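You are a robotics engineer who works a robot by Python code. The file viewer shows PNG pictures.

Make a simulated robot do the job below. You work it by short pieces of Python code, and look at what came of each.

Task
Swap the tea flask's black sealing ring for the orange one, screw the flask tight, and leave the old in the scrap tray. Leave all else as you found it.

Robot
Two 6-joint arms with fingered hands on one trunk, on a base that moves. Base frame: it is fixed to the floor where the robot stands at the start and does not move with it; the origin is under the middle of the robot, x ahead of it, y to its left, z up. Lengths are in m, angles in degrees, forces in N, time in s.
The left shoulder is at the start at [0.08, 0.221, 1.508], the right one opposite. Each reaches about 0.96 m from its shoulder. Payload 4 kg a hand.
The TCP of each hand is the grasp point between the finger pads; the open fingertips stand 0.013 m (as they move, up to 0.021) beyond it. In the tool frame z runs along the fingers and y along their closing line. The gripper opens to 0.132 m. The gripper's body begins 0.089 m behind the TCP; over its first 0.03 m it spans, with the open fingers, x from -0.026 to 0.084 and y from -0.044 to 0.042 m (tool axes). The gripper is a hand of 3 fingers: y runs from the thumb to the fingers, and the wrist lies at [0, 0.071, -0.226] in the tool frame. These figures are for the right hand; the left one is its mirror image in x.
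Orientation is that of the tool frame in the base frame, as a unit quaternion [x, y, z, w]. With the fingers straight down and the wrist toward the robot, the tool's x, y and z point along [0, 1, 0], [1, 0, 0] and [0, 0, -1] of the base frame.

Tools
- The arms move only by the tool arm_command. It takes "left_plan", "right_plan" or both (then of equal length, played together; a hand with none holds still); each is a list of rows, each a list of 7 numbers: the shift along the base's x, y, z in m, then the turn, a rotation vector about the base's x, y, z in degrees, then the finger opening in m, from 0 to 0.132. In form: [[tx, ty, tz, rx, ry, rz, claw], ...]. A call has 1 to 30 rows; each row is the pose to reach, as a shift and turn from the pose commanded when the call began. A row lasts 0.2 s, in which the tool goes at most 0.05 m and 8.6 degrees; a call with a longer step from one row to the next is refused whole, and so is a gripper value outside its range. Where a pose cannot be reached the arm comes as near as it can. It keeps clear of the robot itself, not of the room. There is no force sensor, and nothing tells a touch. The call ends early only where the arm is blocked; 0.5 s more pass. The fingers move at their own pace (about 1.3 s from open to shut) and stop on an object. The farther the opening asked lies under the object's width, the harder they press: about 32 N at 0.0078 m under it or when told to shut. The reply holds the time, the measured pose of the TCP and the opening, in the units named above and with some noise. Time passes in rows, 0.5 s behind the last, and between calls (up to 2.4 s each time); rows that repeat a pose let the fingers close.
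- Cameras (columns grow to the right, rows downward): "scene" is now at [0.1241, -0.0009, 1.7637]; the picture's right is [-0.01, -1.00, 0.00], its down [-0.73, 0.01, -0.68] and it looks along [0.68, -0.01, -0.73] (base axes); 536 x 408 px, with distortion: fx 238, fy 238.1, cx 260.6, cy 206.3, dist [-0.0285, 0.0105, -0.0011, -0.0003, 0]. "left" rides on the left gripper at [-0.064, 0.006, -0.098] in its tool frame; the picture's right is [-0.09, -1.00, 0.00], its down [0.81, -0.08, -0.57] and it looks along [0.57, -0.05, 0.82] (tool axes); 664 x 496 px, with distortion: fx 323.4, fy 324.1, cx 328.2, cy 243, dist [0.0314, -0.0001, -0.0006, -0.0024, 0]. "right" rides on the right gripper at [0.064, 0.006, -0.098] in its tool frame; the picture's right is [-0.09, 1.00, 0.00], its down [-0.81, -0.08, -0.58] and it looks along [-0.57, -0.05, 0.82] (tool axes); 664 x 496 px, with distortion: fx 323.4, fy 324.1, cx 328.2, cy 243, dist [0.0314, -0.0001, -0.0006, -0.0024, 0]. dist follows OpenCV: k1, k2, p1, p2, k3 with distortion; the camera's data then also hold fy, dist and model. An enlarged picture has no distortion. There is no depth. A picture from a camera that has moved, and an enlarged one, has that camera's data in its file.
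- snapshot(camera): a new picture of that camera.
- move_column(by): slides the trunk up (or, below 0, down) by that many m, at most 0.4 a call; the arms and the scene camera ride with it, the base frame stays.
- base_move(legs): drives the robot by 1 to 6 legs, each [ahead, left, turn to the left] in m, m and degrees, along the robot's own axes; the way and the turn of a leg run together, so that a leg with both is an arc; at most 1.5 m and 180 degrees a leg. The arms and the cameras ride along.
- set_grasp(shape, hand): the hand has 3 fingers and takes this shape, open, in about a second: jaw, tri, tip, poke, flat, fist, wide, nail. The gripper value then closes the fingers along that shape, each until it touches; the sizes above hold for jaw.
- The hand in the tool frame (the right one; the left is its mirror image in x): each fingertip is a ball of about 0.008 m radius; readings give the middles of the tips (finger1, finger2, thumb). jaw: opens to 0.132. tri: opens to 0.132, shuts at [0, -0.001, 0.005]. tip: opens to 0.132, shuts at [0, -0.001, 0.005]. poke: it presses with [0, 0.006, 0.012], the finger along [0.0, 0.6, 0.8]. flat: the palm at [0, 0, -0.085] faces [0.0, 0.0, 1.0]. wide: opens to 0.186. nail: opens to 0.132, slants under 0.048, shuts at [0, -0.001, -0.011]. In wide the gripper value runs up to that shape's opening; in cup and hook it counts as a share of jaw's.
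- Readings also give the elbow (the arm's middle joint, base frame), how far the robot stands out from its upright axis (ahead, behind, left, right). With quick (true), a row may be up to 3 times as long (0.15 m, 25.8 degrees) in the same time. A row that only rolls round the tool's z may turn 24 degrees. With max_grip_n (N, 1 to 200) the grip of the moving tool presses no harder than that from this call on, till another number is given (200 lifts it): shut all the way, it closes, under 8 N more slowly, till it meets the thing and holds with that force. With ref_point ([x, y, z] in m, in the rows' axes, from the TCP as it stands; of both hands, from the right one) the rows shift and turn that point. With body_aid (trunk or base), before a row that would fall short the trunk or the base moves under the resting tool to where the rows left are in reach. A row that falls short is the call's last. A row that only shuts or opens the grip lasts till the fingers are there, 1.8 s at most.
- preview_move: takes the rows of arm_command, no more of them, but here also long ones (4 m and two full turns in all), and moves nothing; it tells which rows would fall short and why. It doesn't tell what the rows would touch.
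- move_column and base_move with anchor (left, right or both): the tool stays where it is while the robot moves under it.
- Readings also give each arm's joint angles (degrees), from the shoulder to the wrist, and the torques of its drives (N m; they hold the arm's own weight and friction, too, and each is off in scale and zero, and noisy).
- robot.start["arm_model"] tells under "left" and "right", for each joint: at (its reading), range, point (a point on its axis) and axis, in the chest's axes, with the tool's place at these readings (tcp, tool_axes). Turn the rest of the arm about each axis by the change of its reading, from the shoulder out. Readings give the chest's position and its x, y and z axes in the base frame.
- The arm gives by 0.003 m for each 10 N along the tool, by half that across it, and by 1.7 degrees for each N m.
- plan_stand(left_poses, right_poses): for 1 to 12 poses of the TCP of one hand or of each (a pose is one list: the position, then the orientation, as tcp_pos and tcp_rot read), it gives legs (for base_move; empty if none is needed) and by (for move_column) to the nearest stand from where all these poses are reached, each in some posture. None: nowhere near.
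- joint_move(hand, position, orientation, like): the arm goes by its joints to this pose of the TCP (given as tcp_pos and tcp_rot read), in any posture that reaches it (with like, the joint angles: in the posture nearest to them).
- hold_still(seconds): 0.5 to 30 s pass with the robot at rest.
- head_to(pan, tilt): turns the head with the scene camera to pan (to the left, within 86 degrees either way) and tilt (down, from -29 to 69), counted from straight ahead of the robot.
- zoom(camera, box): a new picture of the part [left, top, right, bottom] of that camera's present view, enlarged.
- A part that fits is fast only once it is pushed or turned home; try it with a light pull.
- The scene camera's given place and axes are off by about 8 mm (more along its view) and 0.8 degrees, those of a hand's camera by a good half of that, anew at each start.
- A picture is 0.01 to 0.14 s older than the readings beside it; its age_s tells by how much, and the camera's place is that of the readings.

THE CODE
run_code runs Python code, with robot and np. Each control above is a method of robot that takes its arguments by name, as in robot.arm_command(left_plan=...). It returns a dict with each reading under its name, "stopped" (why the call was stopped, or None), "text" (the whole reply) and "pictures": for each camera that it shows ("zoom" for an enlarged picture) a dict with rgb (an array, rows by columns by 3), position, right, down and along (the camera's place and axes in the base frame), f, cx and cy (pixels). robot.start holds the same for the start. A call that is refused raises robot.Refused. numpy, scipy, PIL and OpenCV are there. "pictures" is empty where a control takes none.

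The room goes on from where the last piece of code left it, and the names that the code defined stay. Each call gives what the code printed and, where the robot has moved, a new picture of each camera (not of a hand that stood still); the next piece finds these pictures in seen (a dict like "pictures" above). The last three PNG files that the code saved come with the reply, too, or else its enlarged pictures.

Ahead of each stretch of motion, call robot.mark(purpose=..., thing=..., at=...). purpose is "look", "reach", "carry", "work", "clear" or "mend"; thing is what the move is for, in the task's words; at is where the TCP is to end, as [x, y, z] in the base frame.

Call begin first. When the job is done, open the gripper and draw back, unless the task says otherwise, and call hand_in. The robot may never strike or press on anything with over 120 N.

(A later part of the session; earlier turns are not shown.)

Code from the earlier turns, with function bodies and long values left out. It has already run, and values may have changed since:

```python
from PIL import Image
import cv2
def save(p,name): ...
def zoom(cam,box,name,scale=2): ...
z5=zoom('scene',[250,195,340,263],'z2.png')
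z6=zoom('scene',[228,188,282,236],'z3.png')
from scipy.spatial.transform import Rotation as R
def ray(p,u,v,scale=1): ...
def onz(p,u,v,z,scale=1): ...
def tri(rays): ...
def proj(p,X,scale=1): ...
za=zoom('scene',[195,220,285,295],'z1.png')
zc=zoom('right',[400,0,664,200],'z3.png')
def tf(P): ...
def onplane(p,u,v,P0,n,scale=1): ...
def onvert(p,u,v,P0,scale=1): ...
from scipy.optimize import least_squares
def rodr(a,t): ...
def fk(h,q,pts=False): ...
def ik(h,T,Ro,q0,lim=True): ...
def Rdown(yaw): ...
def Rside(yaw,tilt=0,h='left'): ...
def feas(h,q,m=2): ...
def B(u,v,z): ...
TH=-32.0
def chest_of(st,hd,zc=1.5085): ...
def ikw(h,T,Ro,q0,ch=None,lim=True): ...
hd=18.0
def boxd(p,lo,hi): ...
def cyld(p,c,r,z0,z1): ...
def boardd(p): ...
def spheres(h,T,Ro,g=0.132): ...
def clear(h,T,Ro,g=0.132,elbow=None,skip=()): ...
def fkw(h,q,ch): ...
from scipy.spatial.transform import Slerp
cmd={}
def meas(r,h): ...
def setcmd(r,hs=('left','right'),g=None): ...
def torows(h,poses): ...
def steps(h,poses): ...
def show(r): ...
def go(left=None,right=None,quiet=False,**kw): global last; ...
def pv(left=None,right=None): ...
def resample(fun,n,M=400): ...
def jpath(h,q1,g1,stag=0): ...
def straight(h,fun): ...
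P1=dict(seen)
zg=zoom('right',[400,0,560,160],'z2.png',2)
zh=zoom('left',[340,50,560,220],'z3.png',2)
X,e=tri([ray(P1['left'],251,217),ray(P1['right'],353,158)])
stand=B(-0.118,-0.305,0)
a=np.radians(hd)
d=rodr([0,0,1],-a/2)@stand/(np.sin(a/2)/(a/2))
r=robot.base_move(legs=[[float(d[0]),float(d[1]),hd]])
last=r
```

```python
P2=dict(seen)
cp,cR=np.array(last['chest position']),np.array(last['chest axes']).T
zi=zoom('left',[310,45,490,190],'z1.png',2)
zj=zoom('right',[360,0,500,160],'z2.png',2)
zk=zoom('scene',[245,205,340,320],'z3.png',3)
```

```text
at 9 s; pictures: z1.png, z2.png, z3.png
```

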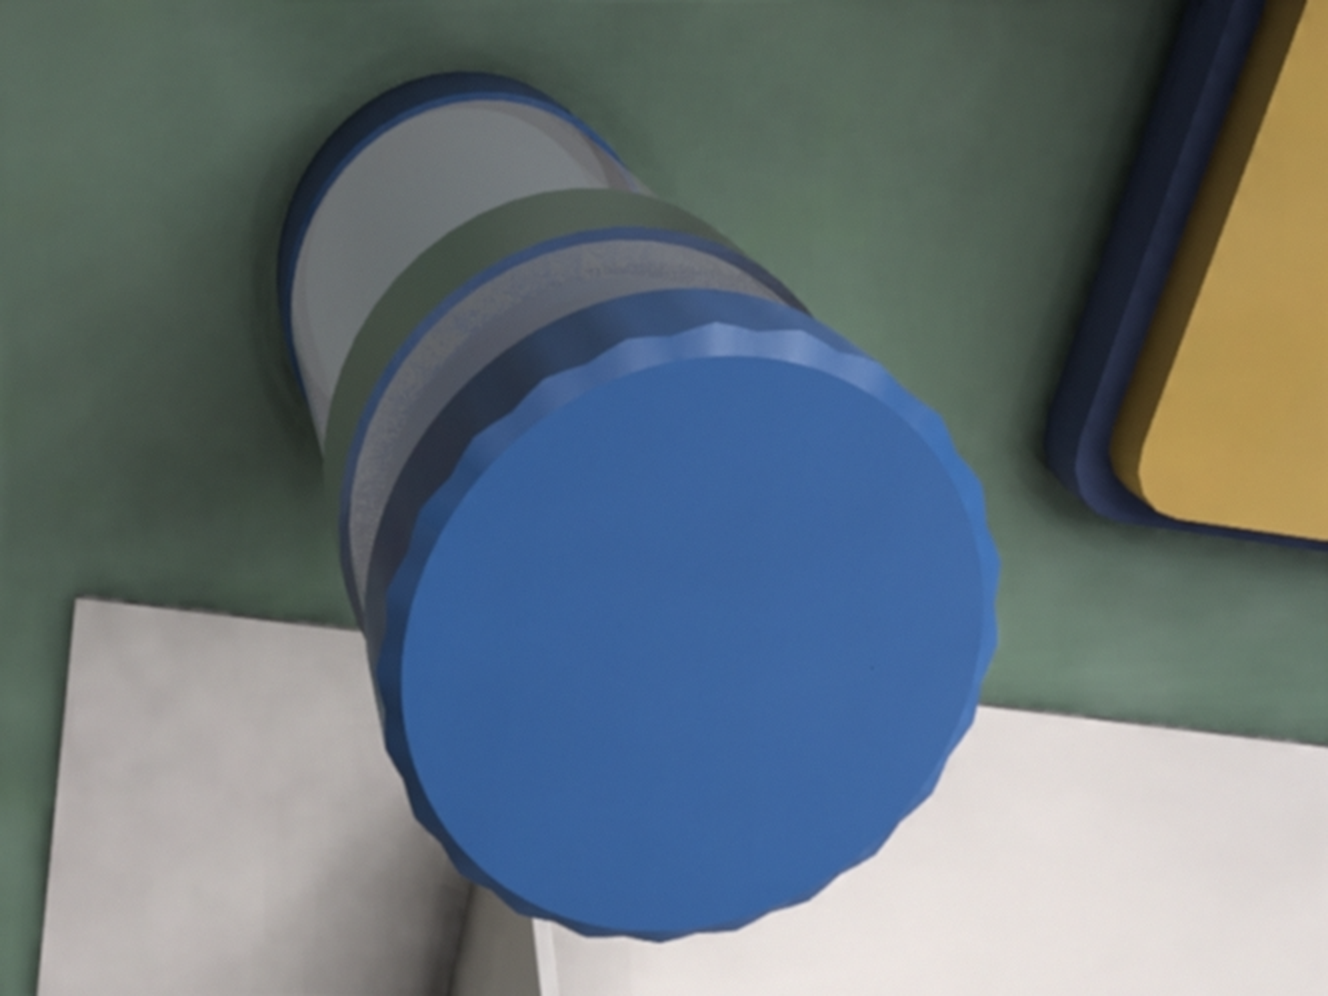

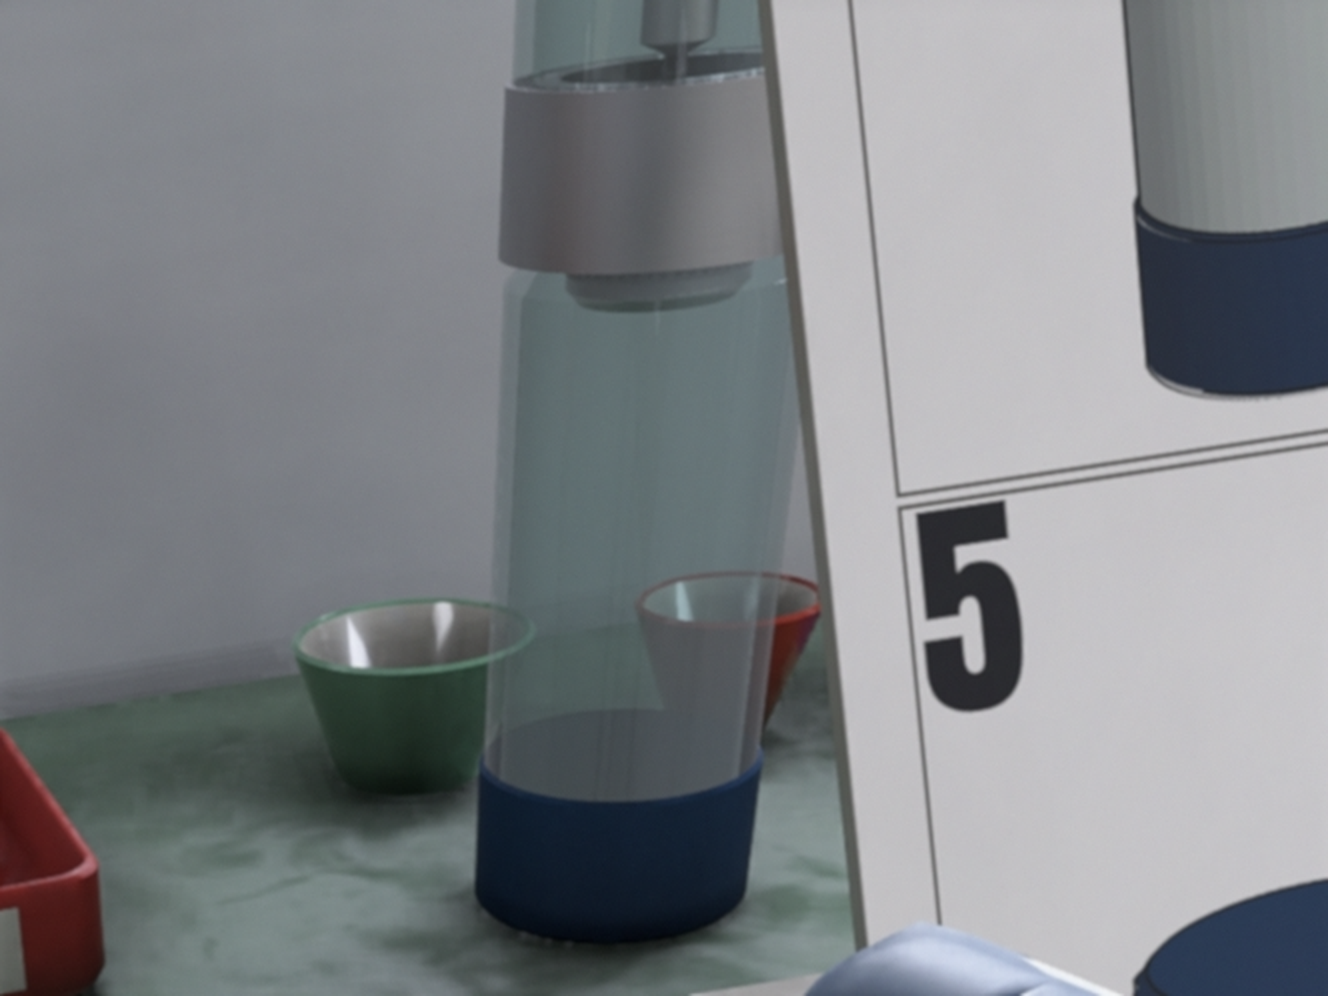

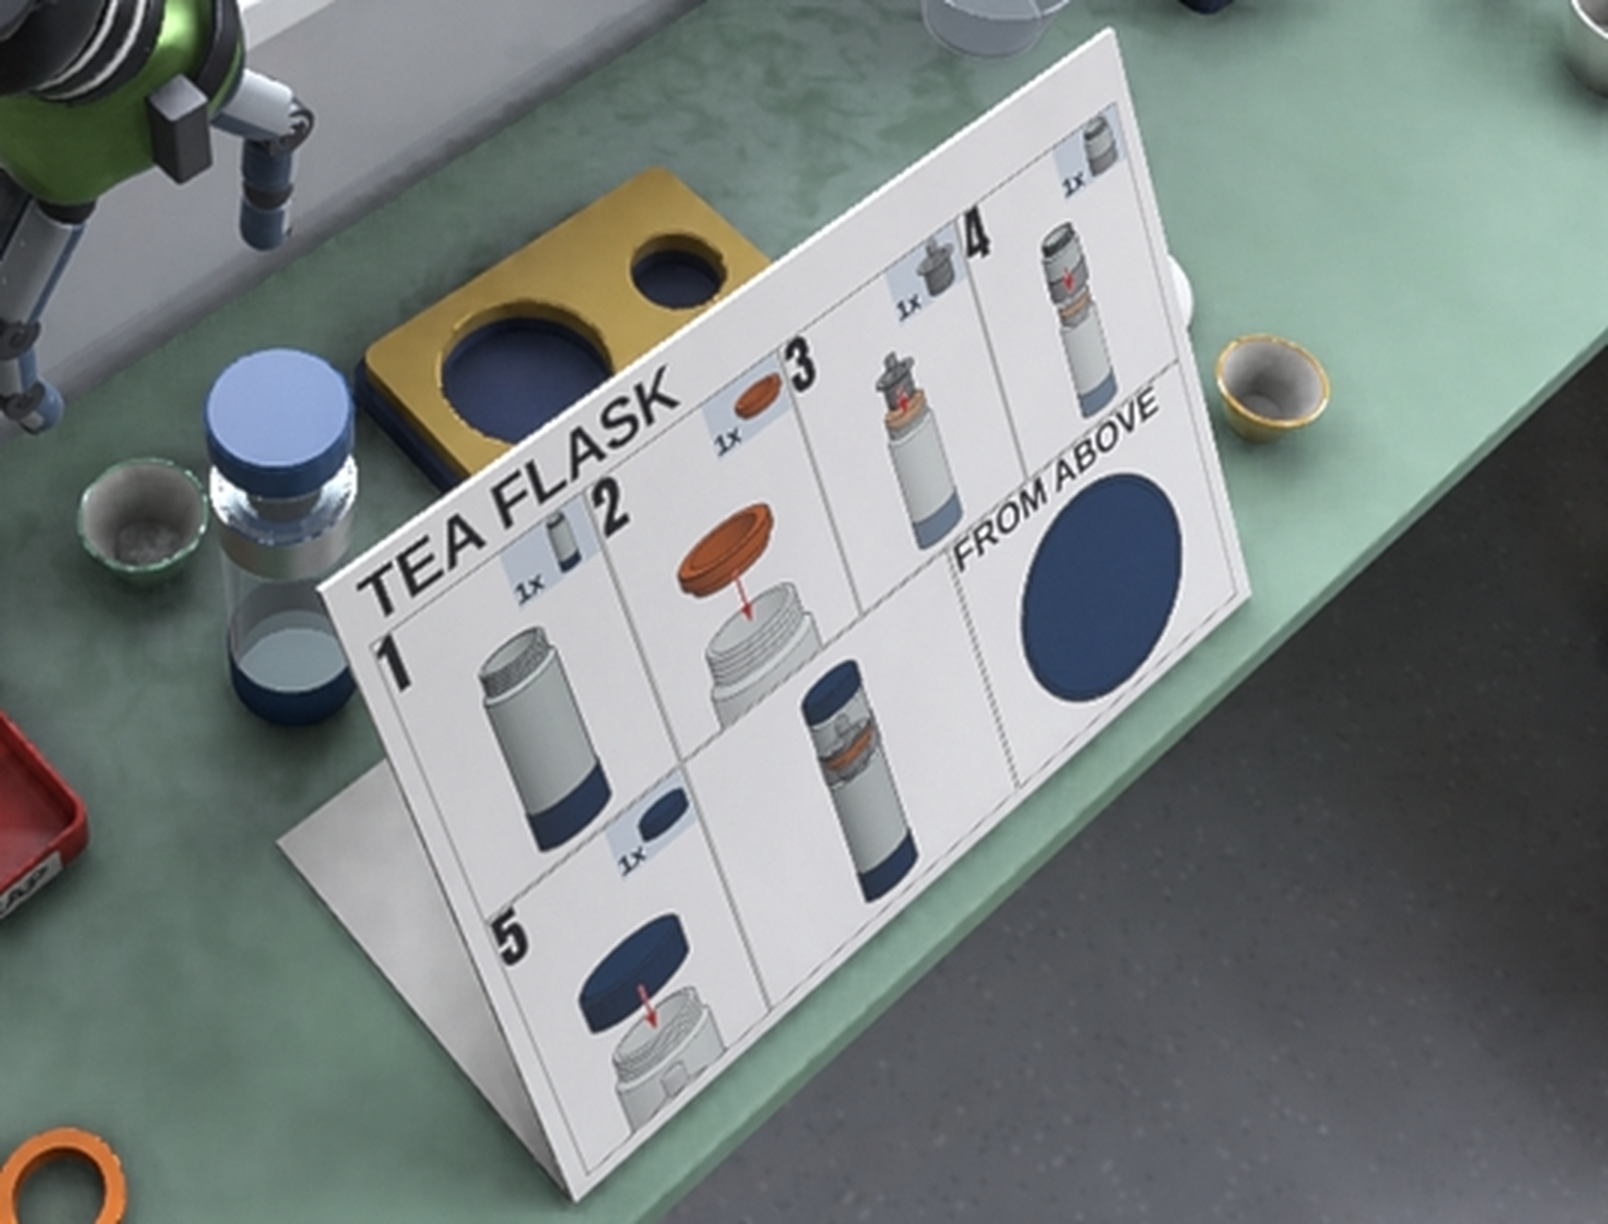

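```python
def fitc(p,pts,z,scale=2):
    X=np.array([onz(p,u,v,z,scale) for u,v in pts])
    A=np.c_[2*X[:,:2],np.ones(len(X))];b=(X[:,:2]**2).sum(1);s=np.linalg.lstsq(A,b,rcond=None)[0]
    r=np.sqrt(s[2]+s[0]**2+s[1]**2);res=np.hypot(X[:,0]-s[0],X[:,1]-s[1])-r
    return np.array([s[0],s[1],z]),r,np.abs(res).max()
cap=[(402,680),(440,535),(520,430),(620,373),(730,356),(850,390),(940,480),(983,610),(955,735),(870,840),(760,910),(630,932),(510,895),(430,805)]
for z in (0.93,0.935,0.94):
    c,r_,e=fitc(zi,cap,z);print('cap top',z,tf(c),r_,e)
print('tri cap', tf(tri([ray(zi,690,643,2),ray(z6,542,188,2)])[0]), tf(tri([ray(zi,690,643,2),ray(zk,278,403,3)])[0]))
print('tri boot', tri([ray(zi,690,643,2),ray(zj,660,-200,2)]))
Fc=fitc(zi,cap,0.936)[0]
for n,u,v in [('collar top L',506,88),('collar bot L',499,260),('boot top L',482,765),('boot top R',761,750),('boot bot L',475,885),('boot bot R',745,880),('knob bottom',678,45),('knob L',642,30),('knob R',716,25),('basket L',567,277),('basket R',752,262),('basket bottom',658,295)]:
    print(n,tf(onvert(zj,u,v,Fc,2)))
def overlay(p,items,name,scale=2,crop=None):
    im=cv2.resize(p['rgb'],None,fx=scale,fy=scale,interpolation=cv2.INTER_CUBIC).copy()
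    for X,col in items:
        uv=proj(p,X,scale)
        if len(uv)==1: cv2.drawMarker(im,tuple(np.round(uv[0]).astype(int)),col,cv2.MARKER_CROSS,14,1)
        else: cv2.polylines(im,[np.round(uv*16).astype(np.int32)],False,col,1,cv2.LINE_AA,4)
    if crop: im=im[crop[1]:crop[3],crop[0]:crop[2]]
    Image.fromarray(im).save(name)
def circ(c,r,n=np.array([0,0,1.])):
    n=np.array(n,float);n/=np.linalg.norm(n);a=np.cross(n,[1,0.1,0.05]);a/=np.linalg.norm(a);b=np.cross(n,a);t=np.linspace(0,2*np.pi,73)
    return np.array(c)+r*(np.outer(np.cos(t),a)+np.outer(np.sin(t),b))
def tips(r,h):
    T,Ro=meas(r,h);return [T+Ro@np.array(x) for x in r[h+'_fingertips']]
def tipitems(r,h,p): return [(circ(t,0.008,t-p['position']),(255,255,0)) for t in tips(r,h)]+[(t,(255,0,0)) for t in tips(r,h)]
overlay(P2['left'],tipitems(last,'left',P2['left'])+tipitems(last,'right',P2['left']),'z1.png')
overlay(P2['right'],tipitems(last,'right',P2['right']),'z2.png')
zl=zoom('scene',[235,325,335,408],'z3.png',2)
```

```text
cap top 0.93 [0.285  0.2547 0.93  ] 0.027954532299471275 0.0005523363261806663
cap top 0.935 [0.2837 0.2562 0.935 ] 0.027314840484842402 0.0005396970509893434
cap top 0.94 [0.2824 0.2578 0.94  ] 0.02667514867020232 0.0005270577757824427
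tri cap [0.2777 0.2635 0.9431] [0.2789 0.2614 0.9433]
tri boot (array([0.9458, 0.0053, 0.921 ]), [0.006315832026266593, 0.006315832026266446])
collar top L [0.2553 0.2698 0.8809]
collar bot L [0.2554 0.2698 0.854 ]
boot top L [0.2567 0.2692 0.759 ]
boot top R [0.3084 0.2447 0.762 ]
boot bot L [0.2565 0.2693 0.732 ]
boot bot R [0.3086 0.2446 0.7338]
knob bottom [0.2817 0.2573 0.8851]
knob L [0.276  0.26   0.8877]
knob R [0.2872 0.2547 0.8875]
basket L [0.2669 0.2643 0.8505]
basket R [0.2967 0.2503 0.8512]
basket bottom [0.2821 0.2572 0.8467]
at 9 s; pictures: z1.png, z2.png, z3.png
```

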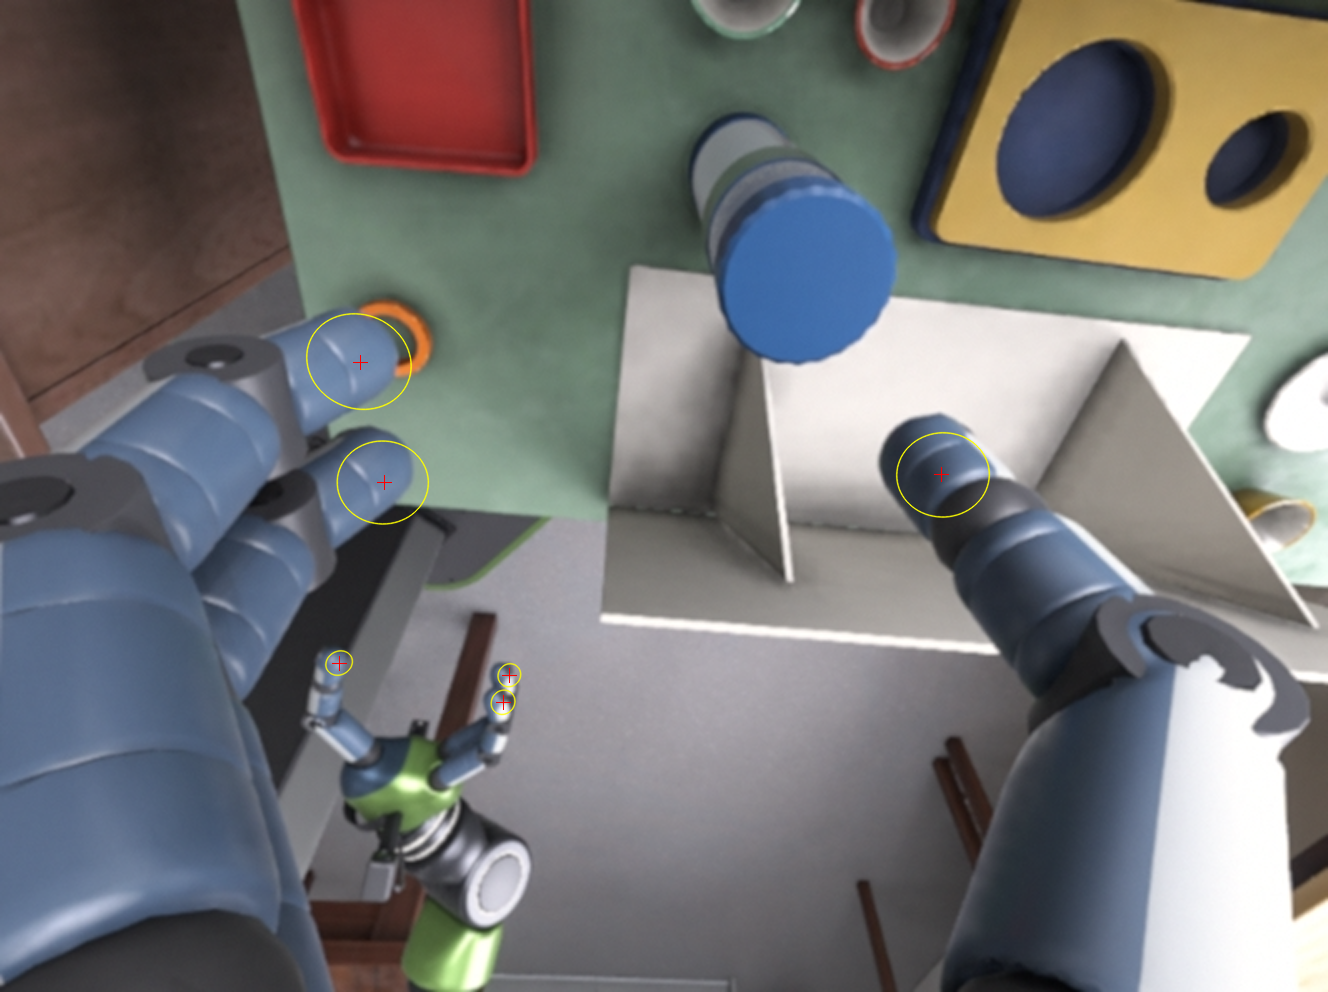

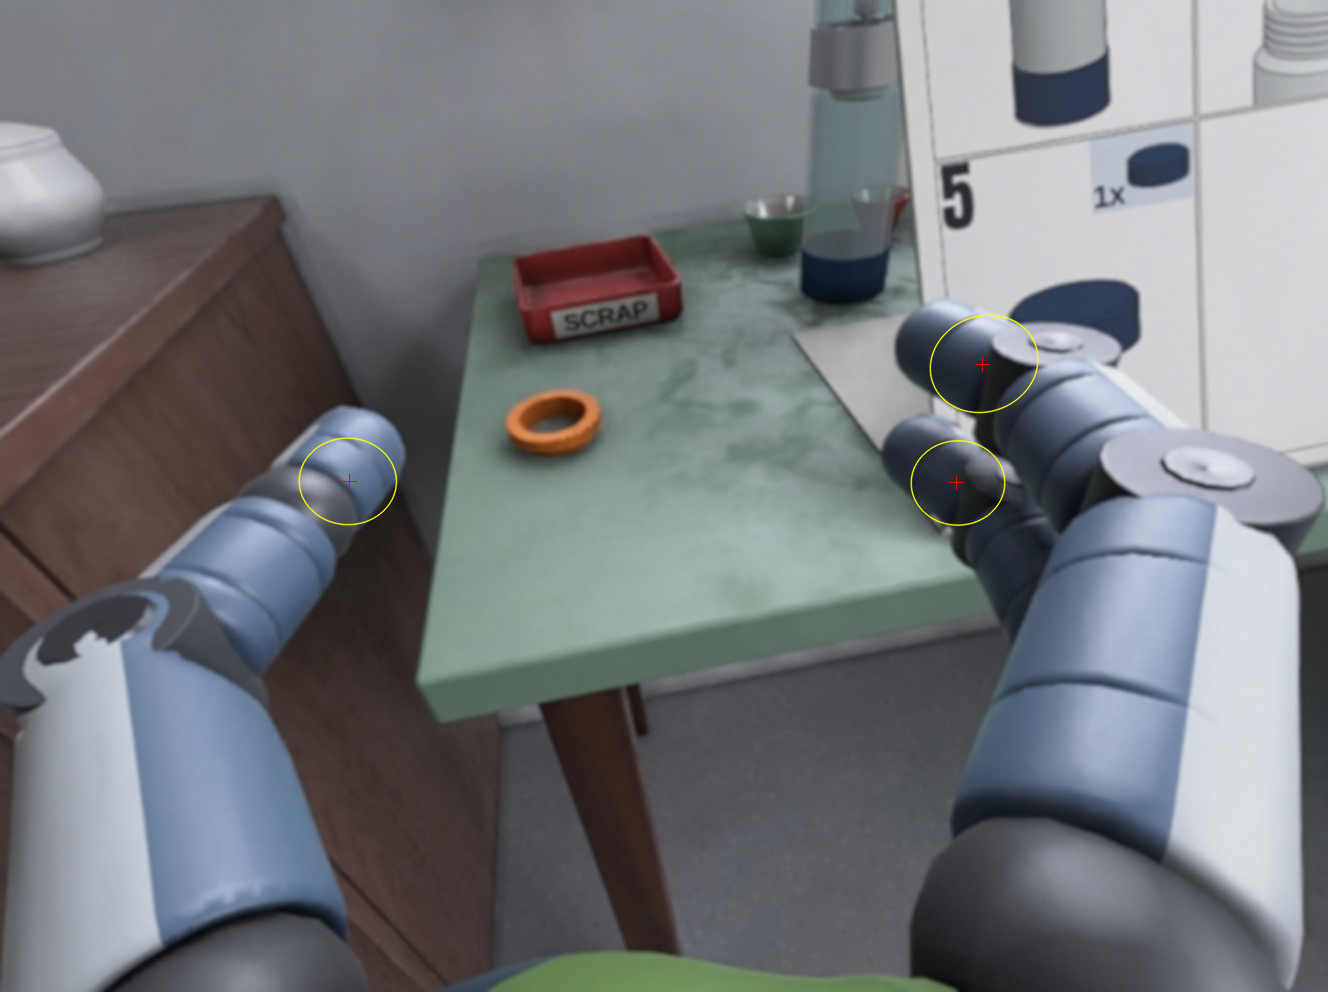

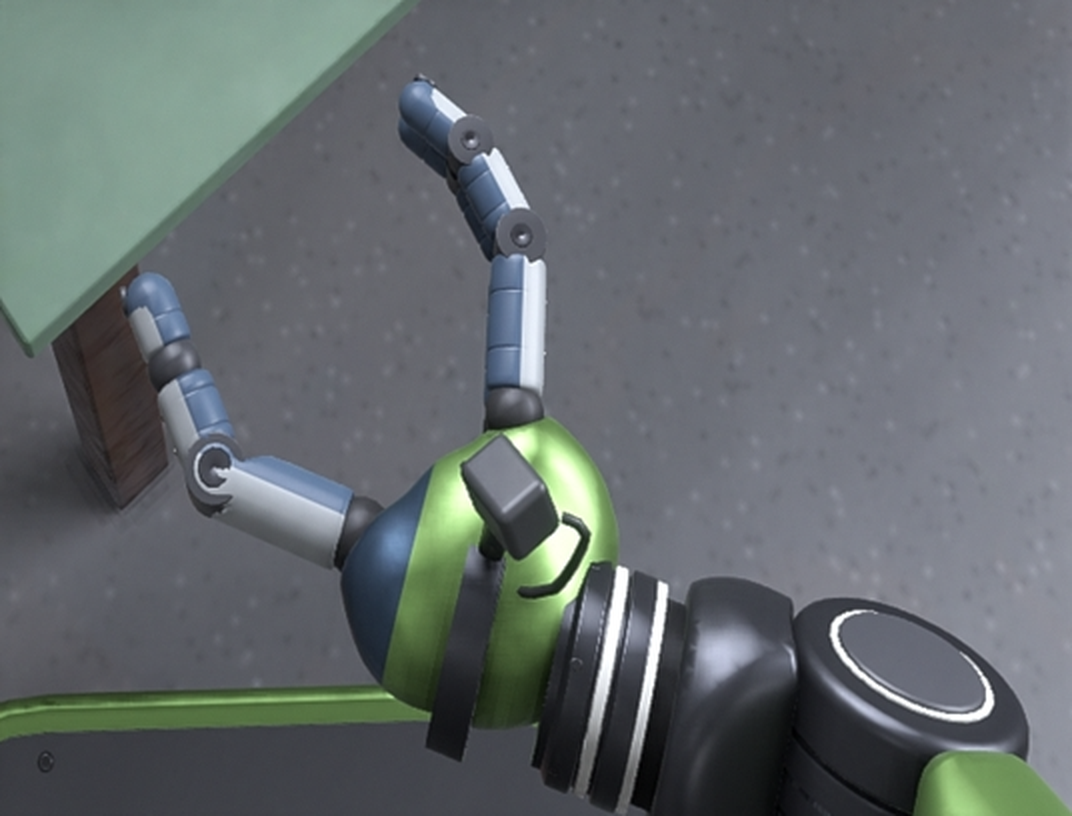

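```python
zm=zoom('left',[130,135,250,265],'z1.png',2); overlay(zm,tipitems(last,'left',zm),'z1.png')
zn=zoom('left',[410,185,530,275],'z2.png',2); overlay(zn,tipitems(last,'left',zn),'z2.png')
zo=zoom('left',[130,300,290,470],'z3.png',2); overlay(zo,tipitems(last,'right',zo),'z3.png')
```

```text
at 9 s; pictures: z1.png, z2.png, z3.png
```

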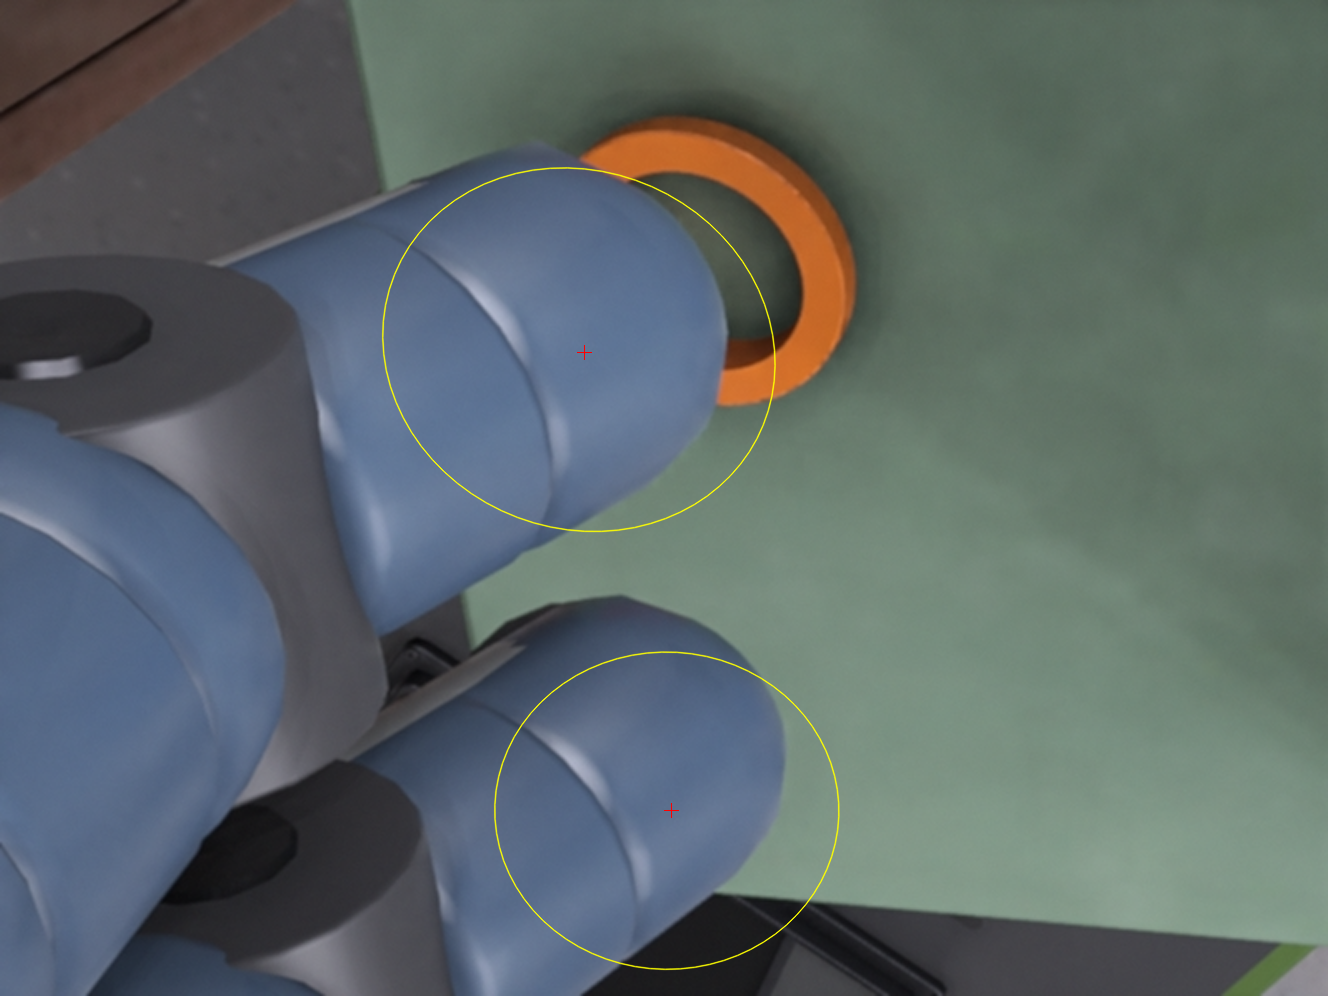

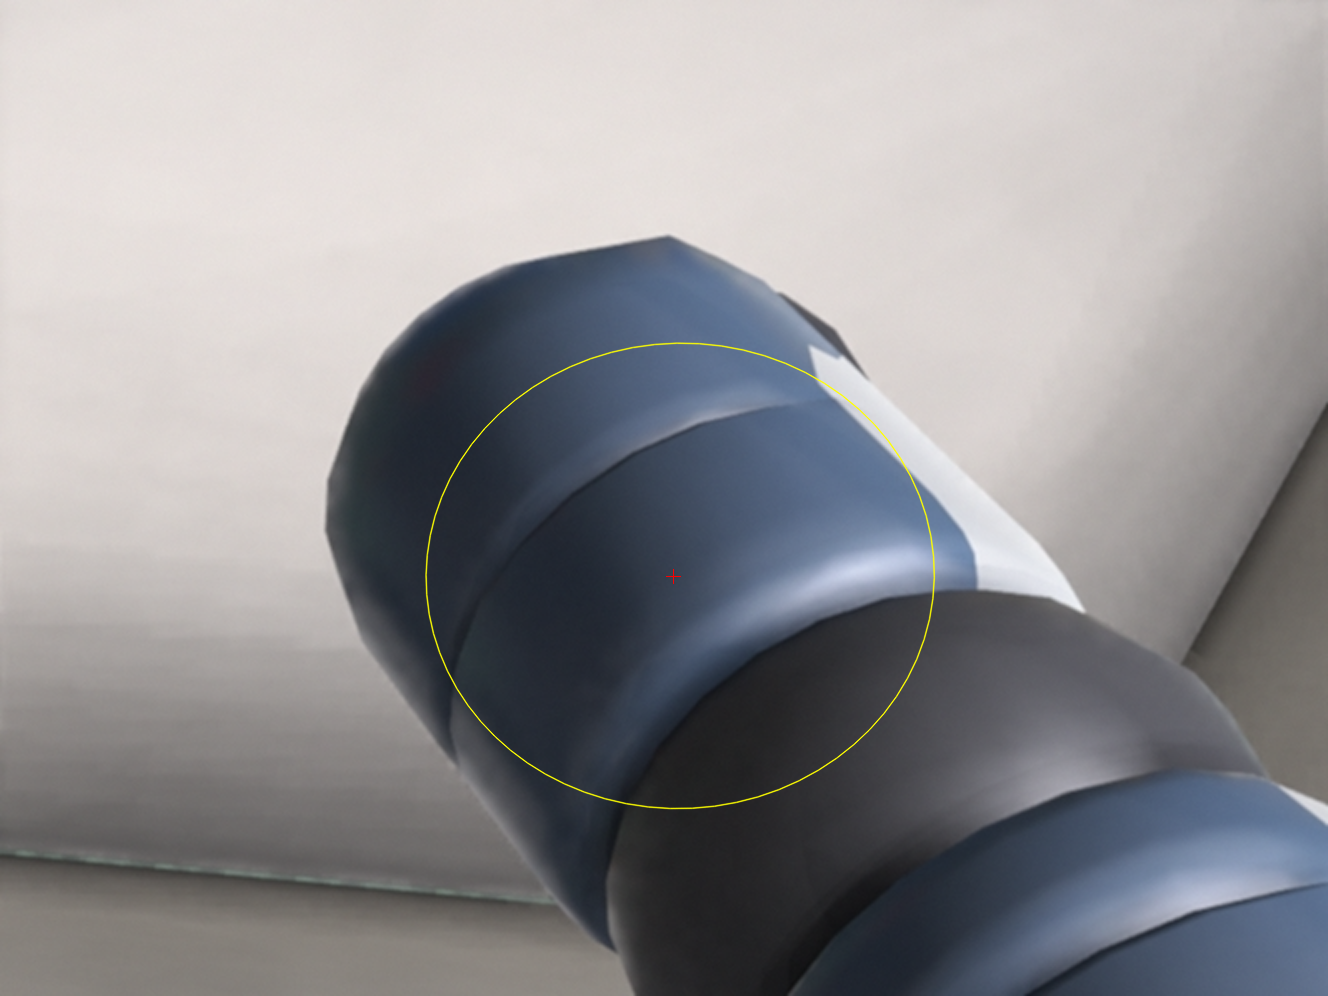

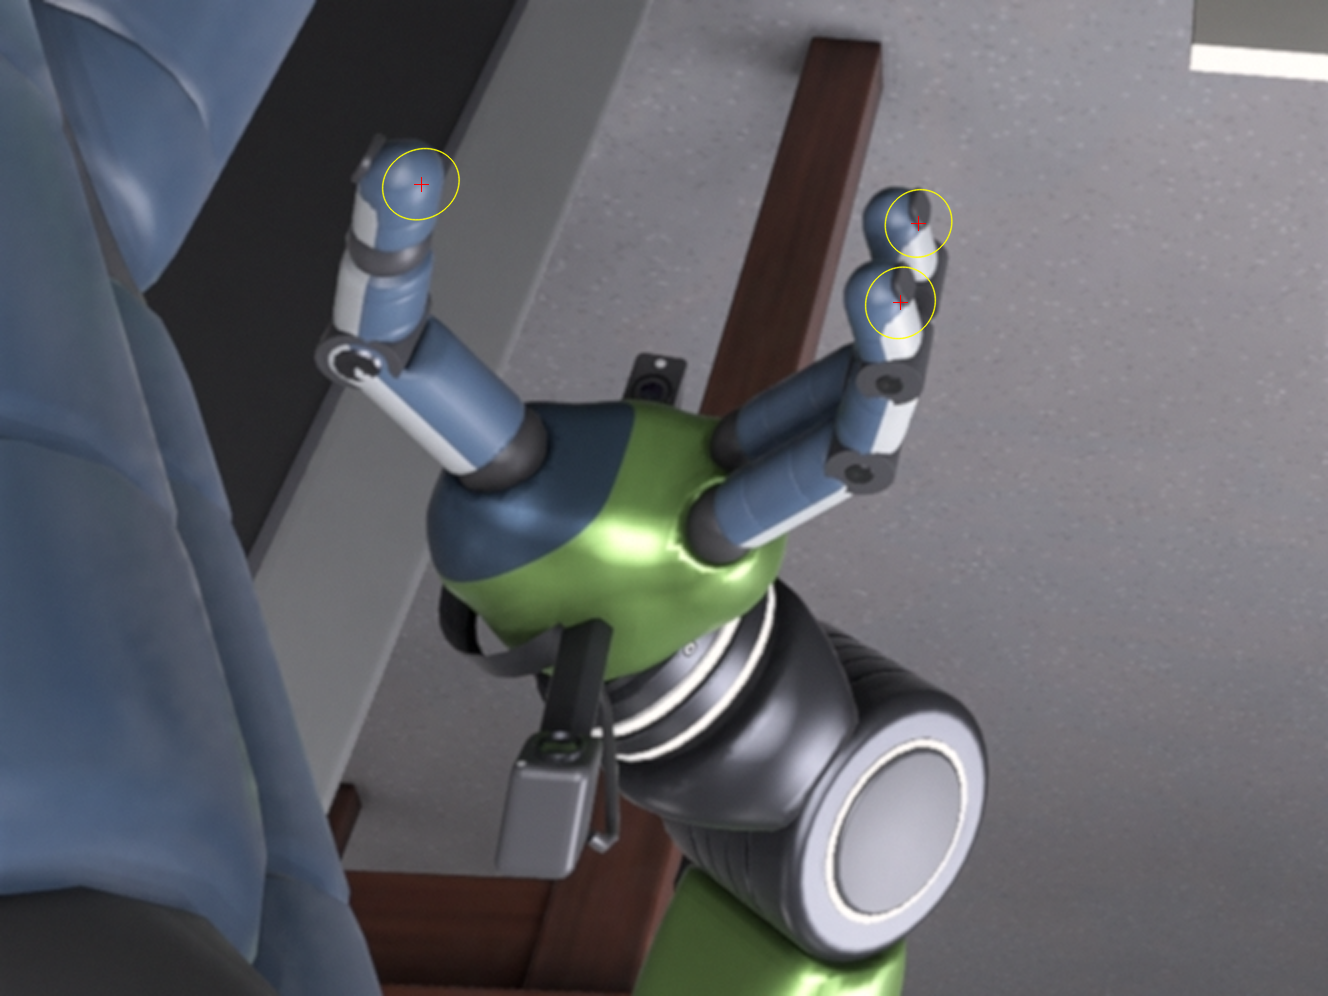

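```python
def cor(p,d):
    Rm=np.c_[p['right'],p['down'],p['along']]
    Rn=Rm@R.from_rotvec(d[3:]).as_matrix()
    q=dict(p);q['position']=np.array(p['position'])+Rm@d[:3];q['right'],q['down'],q['along']=Rn.T
    return q
obs={ # name: list of (cam,pic,u,v,scale,sigma in zoomed px)
'plate':[('scene',z5,108,504,2),('right',zg,769,646,2),('left',P1['left'],551,1,1),('left',zi,77,598,2),('right',P2['right'],794,334,2),('scene',zk,277,842,3)],
'corner':[('scene',za,902,768,2),('left',zh,190,945,2),('right',P2['right'],420,684,2),('scene',zl,32,345,2)],
'bfront':[('right',zc,193,145,2),('scene',z5,491,703,2),('left',zh,1082,742,2),('scene',zk,577,1200,3),('right',P1['right'],626,135,1)],
'ring':[('scene',za,682,476,2),('left',zh,397,308,2),('right',zg,510,817,2),('right',P2['right'],554,413,2)],
'btop':[('scene',z5,210,139,2),('scene',zk,322,590,3),('left',P2['left'],602,622,2)],
'cap':[('scene',z6,542,188,2),('left',zi,690,643,2),('scene',zk,278,403,3)],
'boot':[('scene',z6,543,575,2),('right',zg,764,455,2),('right',zj,621,756,2)],
'gcup':[('scene',z6,279,484,2),('right',zg,490,402,2),('right',zj,415,636,2),('scene',zk,143,514,3)],
}
tl=tips(last,'left');tr=tips(last,'right')
sil=[('left',zm,tl[0],0,[(620,175),(690,240),(727,335),(715,410),(650,478)]),('left',zm,tl[1],0,[(690,617),(755,668),(785,750),(770,830)]),
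     ('left',zn,tl[2],1,[(505,267),(415,320),(352,405),(327,510),(358,630)]),
     ('right',P2['right'],tr[0],0,[(896,345),(905,320),(925,305),(900,372)]),('right',P2['right'],tr[1],0,[(884,455),(892,432),(912,418),(890,478)]),('right',P2['right'],tr[2],1,[(405,450),(398,428),(378,411),(400,475)])]
known=[('left',zo,tr[2],(402,180),2),('left',zo,tr[1],(897,221),2),('left',zo,tr[0],(881,299),2),('scene',zl,tr[2],(148,295),2),('scene',zl,tr[0],(420,101),2)]
cams=['scene','left','right']
def solve(obs,sil,known,extra=None,verbose=True):
    names=list(obs)
    X0=np.concatenate([tri([ray(p,u,v,s) for c,p,u,v,s in obs[n]])[0] for n in names])
    def res(x,lab=None):
        D={c:x[6*i:6*i+6] for i,c in enumerate(cams)};rad=x[18:20];out=[]
        for c in cams:
            sp,sr=(0.006,0.5) if c=='scene' else (0.0035,0.3)
            out+=list(D[c][:3]/sp)+list(np.degrees(D[c][3:])/sr)
        out+=[(rad[0]-0.008)/0.0004,(rad[1]-0.0085)/0.0005]
        def pt(c,p,u,v,s,X,n):
            q=cor(p,D[c]);o,d=ray(q,u,v,s);L=np.linalg.norm(X-o);e=np.cross(X-o,d)
            sig=np.hypot(0.0006,L*(0.0012 if 'dist' not in p else 0.002))
            if lab is not None: lab.append((n,c,round(np.linalg.norm(e)*1000,1)))
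            return list(e/sig)
        for j,n in enumerate(names):
            for c,p,u,v,s in obs[n]: out+=pt(c,p,u,v,s,x[20+3*j:23+3*j],n)
        for c,p,X,(u,v),s in known: out+=pt(c,p,u,v,s,X,'tip')
        for c,p,X,k,pts in sil:
            q=cor(p,D[c])
            for u,v in pts:
                o,d=ray(q,u,v,2);e=np.linalg.norm(np.cross(X-o,d))-rad[k];out.append(e/0.0008)
                if lab is not None: lab.append(('sil',c,round(e*1000,1)))
        return np.array(out)
    s=least_squares(res,np.r_[np.zeros(18),0.008,0.0085,X0],x_scale=0.001,loss='soft_l1')
    lab=[];res(s.x,lab)
    cov=np.sqrt(np.diag(np.linalg.inv(s.jac.T@s.jac)))
    D={c:s.x[6*i:6*i+6] for i,c in enumerate(cams)}
    if verbose:
        for i,c in enumerate(cams): print(c,(D[c][:3]*1000).round(1),np.degrees(D[c][3:]).round(2),'sd',(cov[6*i:6*i+3]*1000).round(1))
        print(s.x[18:20]);print([(a,b,float(c)) for a,b,c in lab])
        for j,n in enumerate(names): print(n,tf(s.x[20+3*j:23+3*j]))
    return D
D=solve(obs,sil,known)
for z in (0.93,0.935,0.94):
    c,r_,e=fitc(cor(zi,D['left']),cap,z);print('cap top',z,tf(c),r_,e)
```

```text
scene [-3.4  1.7 -1.3] [0.06 0.94 0.06] sd [4.3 4.5 2.5]
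left [1.9 1.8 0.5] [0.03 0.3  0.14] sd [0.8 0.6 0.8]
right [ 2.5  5.5 -7.5] [ 0.09 -0.03 -0.17] sd [0.7 0.7 1. ]
[0.0083 0.009 ]
[('plate', 'scene', 1.1), ('plate', 'right', 0.6), ('plate', 'left', 0.4), ('plate', 'left', 0.4), ('plate', 'right', 0.9), ('plate', 'scene', 0.4), ('corner', 'scene', 0.2), ('corner', 'left', 0.7), ('corner', 'right', 0.5), ('corner', 'scene', 1.5), ('bfront', 'right', 0.2), ('bfront', 'scene', 1.1), ('bfront', 'left', 0.6), ('bfront', 'scene', 1.0), ('bfront', 'right', 0.9), ('ring', 'scene', 1.3), ('ring', 'left', 0.6), ('ring', 'right', 0.3), ('ring', 'right', 0.5), ('btop', 'scene', 0.7), ('btop', 'scene', 0.5), ('btop', 'left', 0.1), ('cap', 'scene', 0.9), ('cap', 'left', 0.3), ('cap', 'scene', 1.2), ('boot', 'scene', 0.6), ('boot', 'right', 0.6), ('boot', 'right', 0.3), ('gcup', 'scene', 0.7), ('gcup', 'right', 0.7), ('gcup', 'right', 0.6), ('gcup', 'scene', 0.1), ('tip', 'left', 0.4), ('tip', 'left', 1.0), ('tip', 'left', 0.4), ('tip', 'scene', 2.0), ('tip', 'scene', 0.7), ('sil', 'left', -0.8), ('sil', 'left', -0.4), ('sil', 'left', 0.3), ('sil', 'left', 0.6), ('sil', 'left', 0.5), ('sil', 'left', 0.6), ('sil', 'left', 0.4), ('sil', 'left', -0.1), ('sil', 'left', -0.5), ('sil', 'left', 0.3), ('sil', 'left', 0.2), ('sil', 'left', 0.0), ('sil', 'left', -0.1), ('sil', 'left', -0.3), ('sil', 'right', 0.3), ('sil', 'right', 0.2), ('sil', 'right', -0.4), ('sil', 'right', 0.8), ('sil', 'right', -0.2), ('sil', 'right', 0.1), ('sil', 'right', 0.1), ('sil', 'right', -0.2), ('sil', 'right', 0.1), ('sil', 'right', 0.4), ('sil', 'right', 0.4), ('sil', 'right', 0.1)]
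plate [0.2276 0.195  0.7316]
corner [ 0.0113 -0.0103  0.7252]
bfront [0.222  0.0031 0.7344]
ring [0.0728 0.135  0.7416]
btop [0.2271 0.1528 0.9945]
cap [0.2875 0.2566 0.9347]
boot [0.2871 0.2558 0.7588]
gcup [0.2724 0.348  0.7624]
cap top 0.93 [0.2886 0.2531 0.93  ] 0.02808203039074367 0.0005755806485078369
cap top 0.935 [0.2873 0.2546 0.935 ] 0.027441218532611923 0.0005624463096055958
cap top 0.94 [0.286  0.2562 0.94  ] 0.026800406674423304 0.0005493119706539845
at 9 s; pictures: none, as the robot has not moved
```

```python
def zoomc(cam,box,name,scale=2): return cor(zoom(cam,box,name,scale),D[cam])
zjc=cor(zj,D['right']); F0=B(0.2873,0.2552,0)
for n,u,v in [('collar top L',506,88),('collar bot L',499,260),('boot top L',482,765),('boot top R',761,750),('boot bot L',475,885),('boot bot R',745,880),('knob bottom',678,45),('knob L',642,30),('knob R',716,25),('basket L',567,277),('basket R',752,262),('basket bottom',658,295),('body L',500,400),('body R',800,400)]:
    X=onvert(zjc,u,v,F0,2);print(n,tf(X),round(np.linalg.norm((X-F0)[:2]),4))
z6c=cor(z6,D['scene'])
for n,u,v in [('cap top',542,188),('cap bottom L',441,240),('collar top L',441,318),('collar top R',643,318),('collar bot L',444,383),('glass L',444,280)]:
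    X=onvert(z6c,u,v,F0,2);print(n,tf(X),round(np.linalg.norm((X-F0)[:2]),4))
from scipy.interpolate import PchipInterpolator
def path(h,wps,vmax=0.035,wmax=7.5,ease=True,n=None,start=None):
    """smooth path through waypoints (pos,R,grip) from the commanded pose"""
    W=[start or cmd[h]]+list(wps)
    seg=[max(np.linalg.norm(b[0]-a[0])/vmax,np.degrees(R.from_matrix(b[1]@a[1].T).magnitude())/wmax,1e-3) for a,b in zip(W,W[1:])]
    s=np.r_[0,np.cumsum(seg)]
    P=PchipInterpolator(s,np.array([w[0] for w in W]));S_=Slerp(s,R.from_matrix([w[1] for w in W]));G=np.array([w[2] for w in W])
    N=n or max(1,int(np.ceil(s[-1]*(1.25 if ease else 1))))
    t=np.linspace(0,1,N+1)[1:]
    if ease: t=t-0.2*np.sin(2*np.pi*t)/(2*np.pi)*1.2
    return [(P(x*s[-1]),S_(min(x*s[-1],s[-1])).as_matrix(),float(np.interp(x*s[-1],s,G))) for x in t]
def top(c,z,yaw,g,off=(0,0.001)):
    """left hand over the vertical axis c; off = axis' place in the tool frame"""
    Ro=Rdown(yaw+TH); return (np.array([c[0],c[1],z])-Ro@np.array([off[0],off[1],0]),Ro,g)
P=path('left',[top(F0,0.975,183,0.082),top(F0,0.898,183,0.082)],vmax=0.03)
for p in P: print(tf(p[0]),clear('left',*p,skip=('flask',)))
print(ikw('left',P[-1][0],P[-1][1],last['left_joint angles']))
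r=robot.preview_move(left_plan=torows('left',P));print(r['text'])
```

```text
collar top L [0.2584 0.2688 0.8813] 0.032
collar bot L [0.2586 0.2687 0.8539] 0.0317
boot top L [0.26   0.268  0.7572] 0.0301
boot top R [0.3127 0.2432 0.7603] 0.028
boot bot L [0.2598 0.2681 0.7297] 0.0304
boot bot R [0.313  0.2431 0.7317] 0.0284
knob bottom [0.2854 0.2561 0.8856] 0.0021
knob L [0.2795 0.2589 0.8883] 0.0086
knob R [0.291  0.2535 0.8881] 0.0041
basket L [0.2703 0.2632 0.8504] 0.0188
basket R [0.3007 0.2489 0.8511] 0.0148
basket bottom [0.2858 0.2559 0.8465] 0.0017
body L [0.26   0.2681 0.8297] 0.0302
body R [0.3113 0.2439 0.8274] 0.0266
cap top [0.2872 0.2554 0.9354] 0.0002
cap bottom L [0.2715 0.2806 0.9141] 0.0299
collar top L [0.2711 0.2812 0.8807] 0.0306
collar top R [0.303  0.2299 0.8802] 0.0297
collar bot L [0.2713 0.281  0.8518] 0.0304
glass L [0.2718 0.2801 0.8972] 0.0294
[0.249  0.2568 1.0383] (np.float64(0.079), 'board', 0)
[0.2645 0.2562 1.0234] (np.float64(0.073), 'board', 0)
[0.2791 0.2556 1.0044] (np.float64(0.071), 'board', 0)
[0.2877 0.2553 0.9821] (np.float64(0.067), 'board', 3)
[0.2883 0.2553 0.9584] (np.float64(0.066), 'board', 3)
[0.2883 0.2553 0.9357] (np.float64(0.067), 'board', 6)
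[0.2883 0.2553 0.9158] (np.float64(0.058), 'board', 8)
[0.2883 0.2553 0.898 ] (np.float64(0.051), 'board', 8)
(array([-11.5847,  34.5498,   0.    ,  45.2033,  29.1706, -49.2727, 131.7583]), np.float64(2.133137224132492e-08))
every row is in reach
left fingertips at the last pose, as now bent (base frame): [[0.911, 0.036, 0.893], [0.899, 0.015, 0.893], [0.999, -0.026, 0.894]]
at 9 s; pictures: scene
```

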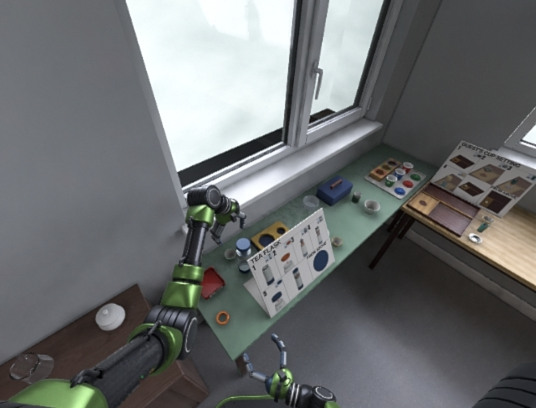

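```python
robot.mark(purpose='reach',thing='tea flask',at=list(map(float,P[-1][0])))
r=go(P)
p=cor(robot.snapshot(camera='left')['pictures']['left'],D['left'])
overlay(p,[(circ([F0[0],F0[1],0.9347],0.0274),(255,255,0)),(circ([F0[0],F0[1],0.8805],0.030),(255,0,0)),(circ([F0[0],F0[1],0.759],0.029),(0,255,0))]+tipitems(r,'left',p),'z1.png')
```

```text
left uvz [0.2909 0.2527 0.8979] err mm [ 0.9 -3.5 -0.1] deg [ 0.06 -0.1  -0.07] w 0.0802 q [-12.  33.   0.  48.  29. -50. 133.] tq [-1.19 18.81 -1.92  8.45  0.32  0.5   0.02]
right uvz [ 0.0988 -0.0661  0.8539] err mm [ 0.5  0.7 -0.2] deg [0. 0. 0.] w 0.0941 q [-25. -23.   0.  65. 125. -59. -54.] tq [-0.53 -1.51 -1.6   6.06  0.27 -1.   -0.2 ]
t 10.7 chest [0.3145, -0.2583, 1.5075] stopped None
at 11 s; pictures: scene, left, z1.png
```

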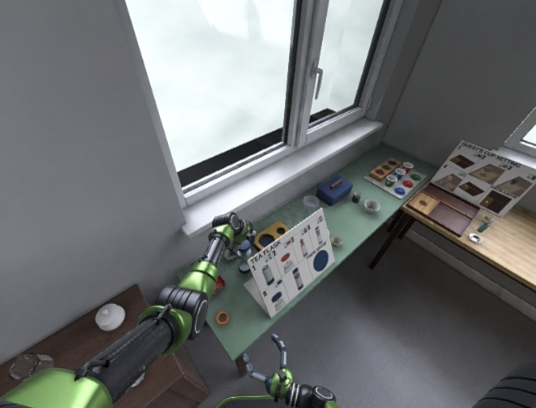

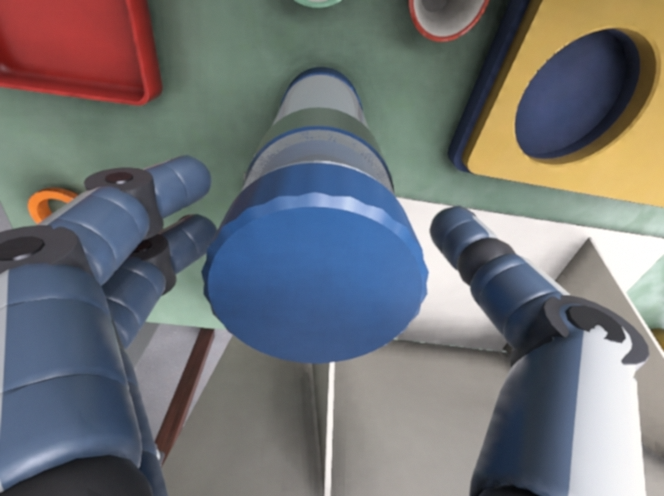

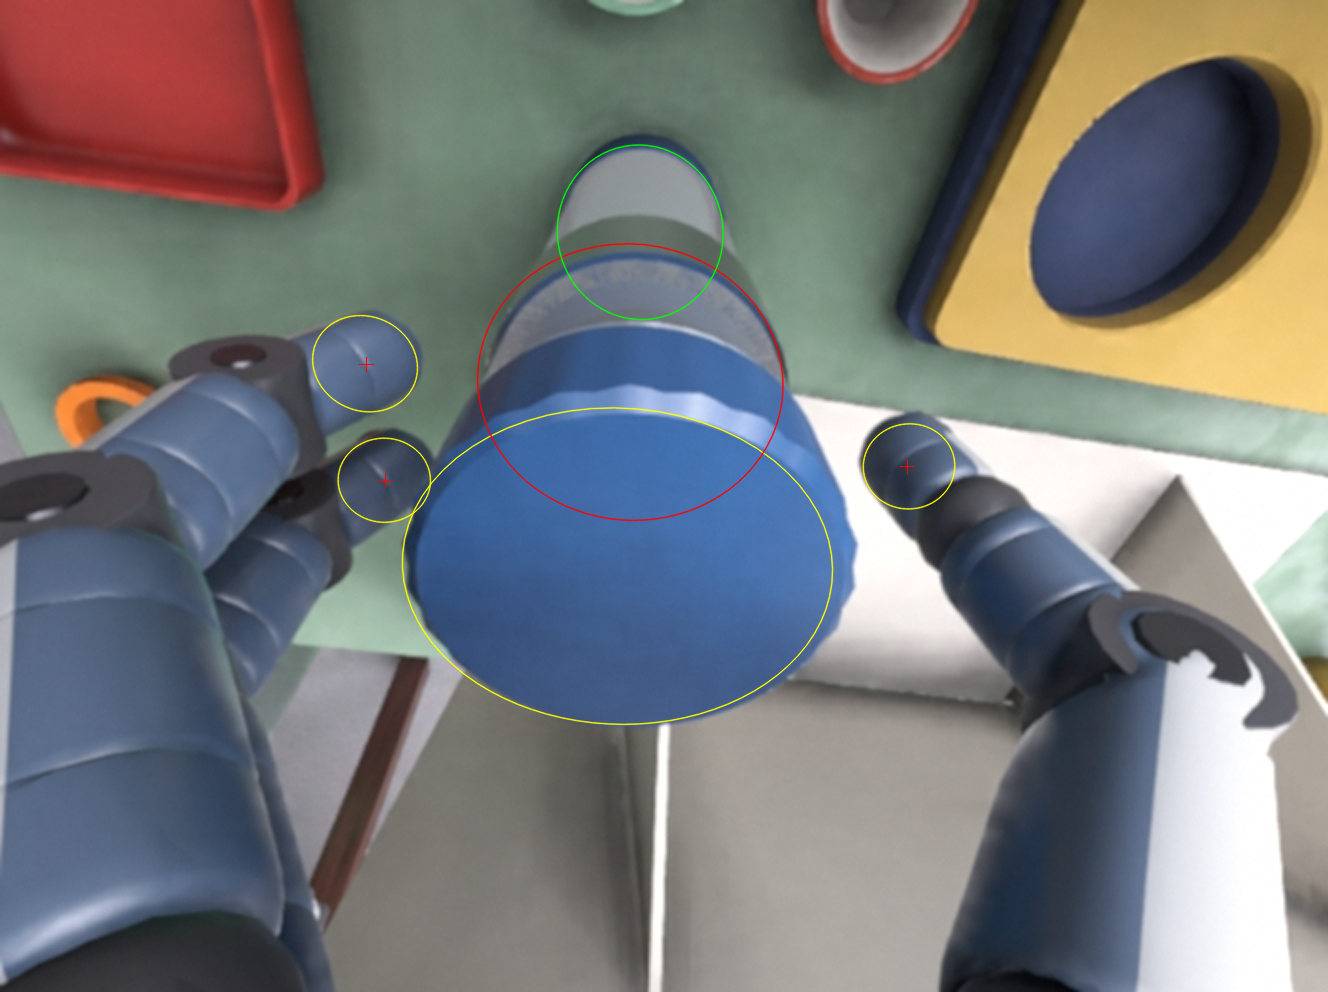

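```python
def camM(p): return np.array(p['position']),np.c_[p['right'],p['down'],p['along']]
OFF={}
for h in ('left','right'):
    L=[]
    for rr in (robot.start,):
        T,Ro=meas(rr,h);c,M=camM(rr['pictures'][h]);print(h,Ro.T@(c-T));OFF[h]=(Ro.T@(c-T),Ro.T@M)
print(last['pictures'].keys())
def tcp_from(p,h):
    c,M=camM(p);Ro=M@OFF[h][1].T;Ro=R.from_matrix(Ro).as_matrix();return c-Ro@OFF[h][0],Ro
print('reading',meas(last,'left')[0])
for k in range(4):
    s=robot.snapshot(camera='left');T,Ro=tcp_from(s['pictures']['left'],'left');print(T,np.degrees(R.from_matrix(Ro@cmd['left'][1].T).as_rotvec()),s['text'][:60])
zp=zoomc('left',[190,170,450,375],'z1.png',2)
```

```text
left [-0.0646  0.0058 -0.098 ]
right [ 0.0637  0.0082 -0.0994]
dict_keys([])
reading [ 0.9517 -0.0036  0.8979]
[ 0.9508 -0.0033  0.8971] [0.0652 0.0912 0.0421] taken
[ 0.9508 -0.0033  0.8971] [0.0652 0.0912 0.0421] taken
[ 0.9508 -0.0033  0.8971] [0.0652 0.0912 0.0421] taken
[ 0.9508 -0.0033  0.8971] [0.0652 0.0912 0.0421] taken
at 11 s; pictures: z1.png
```

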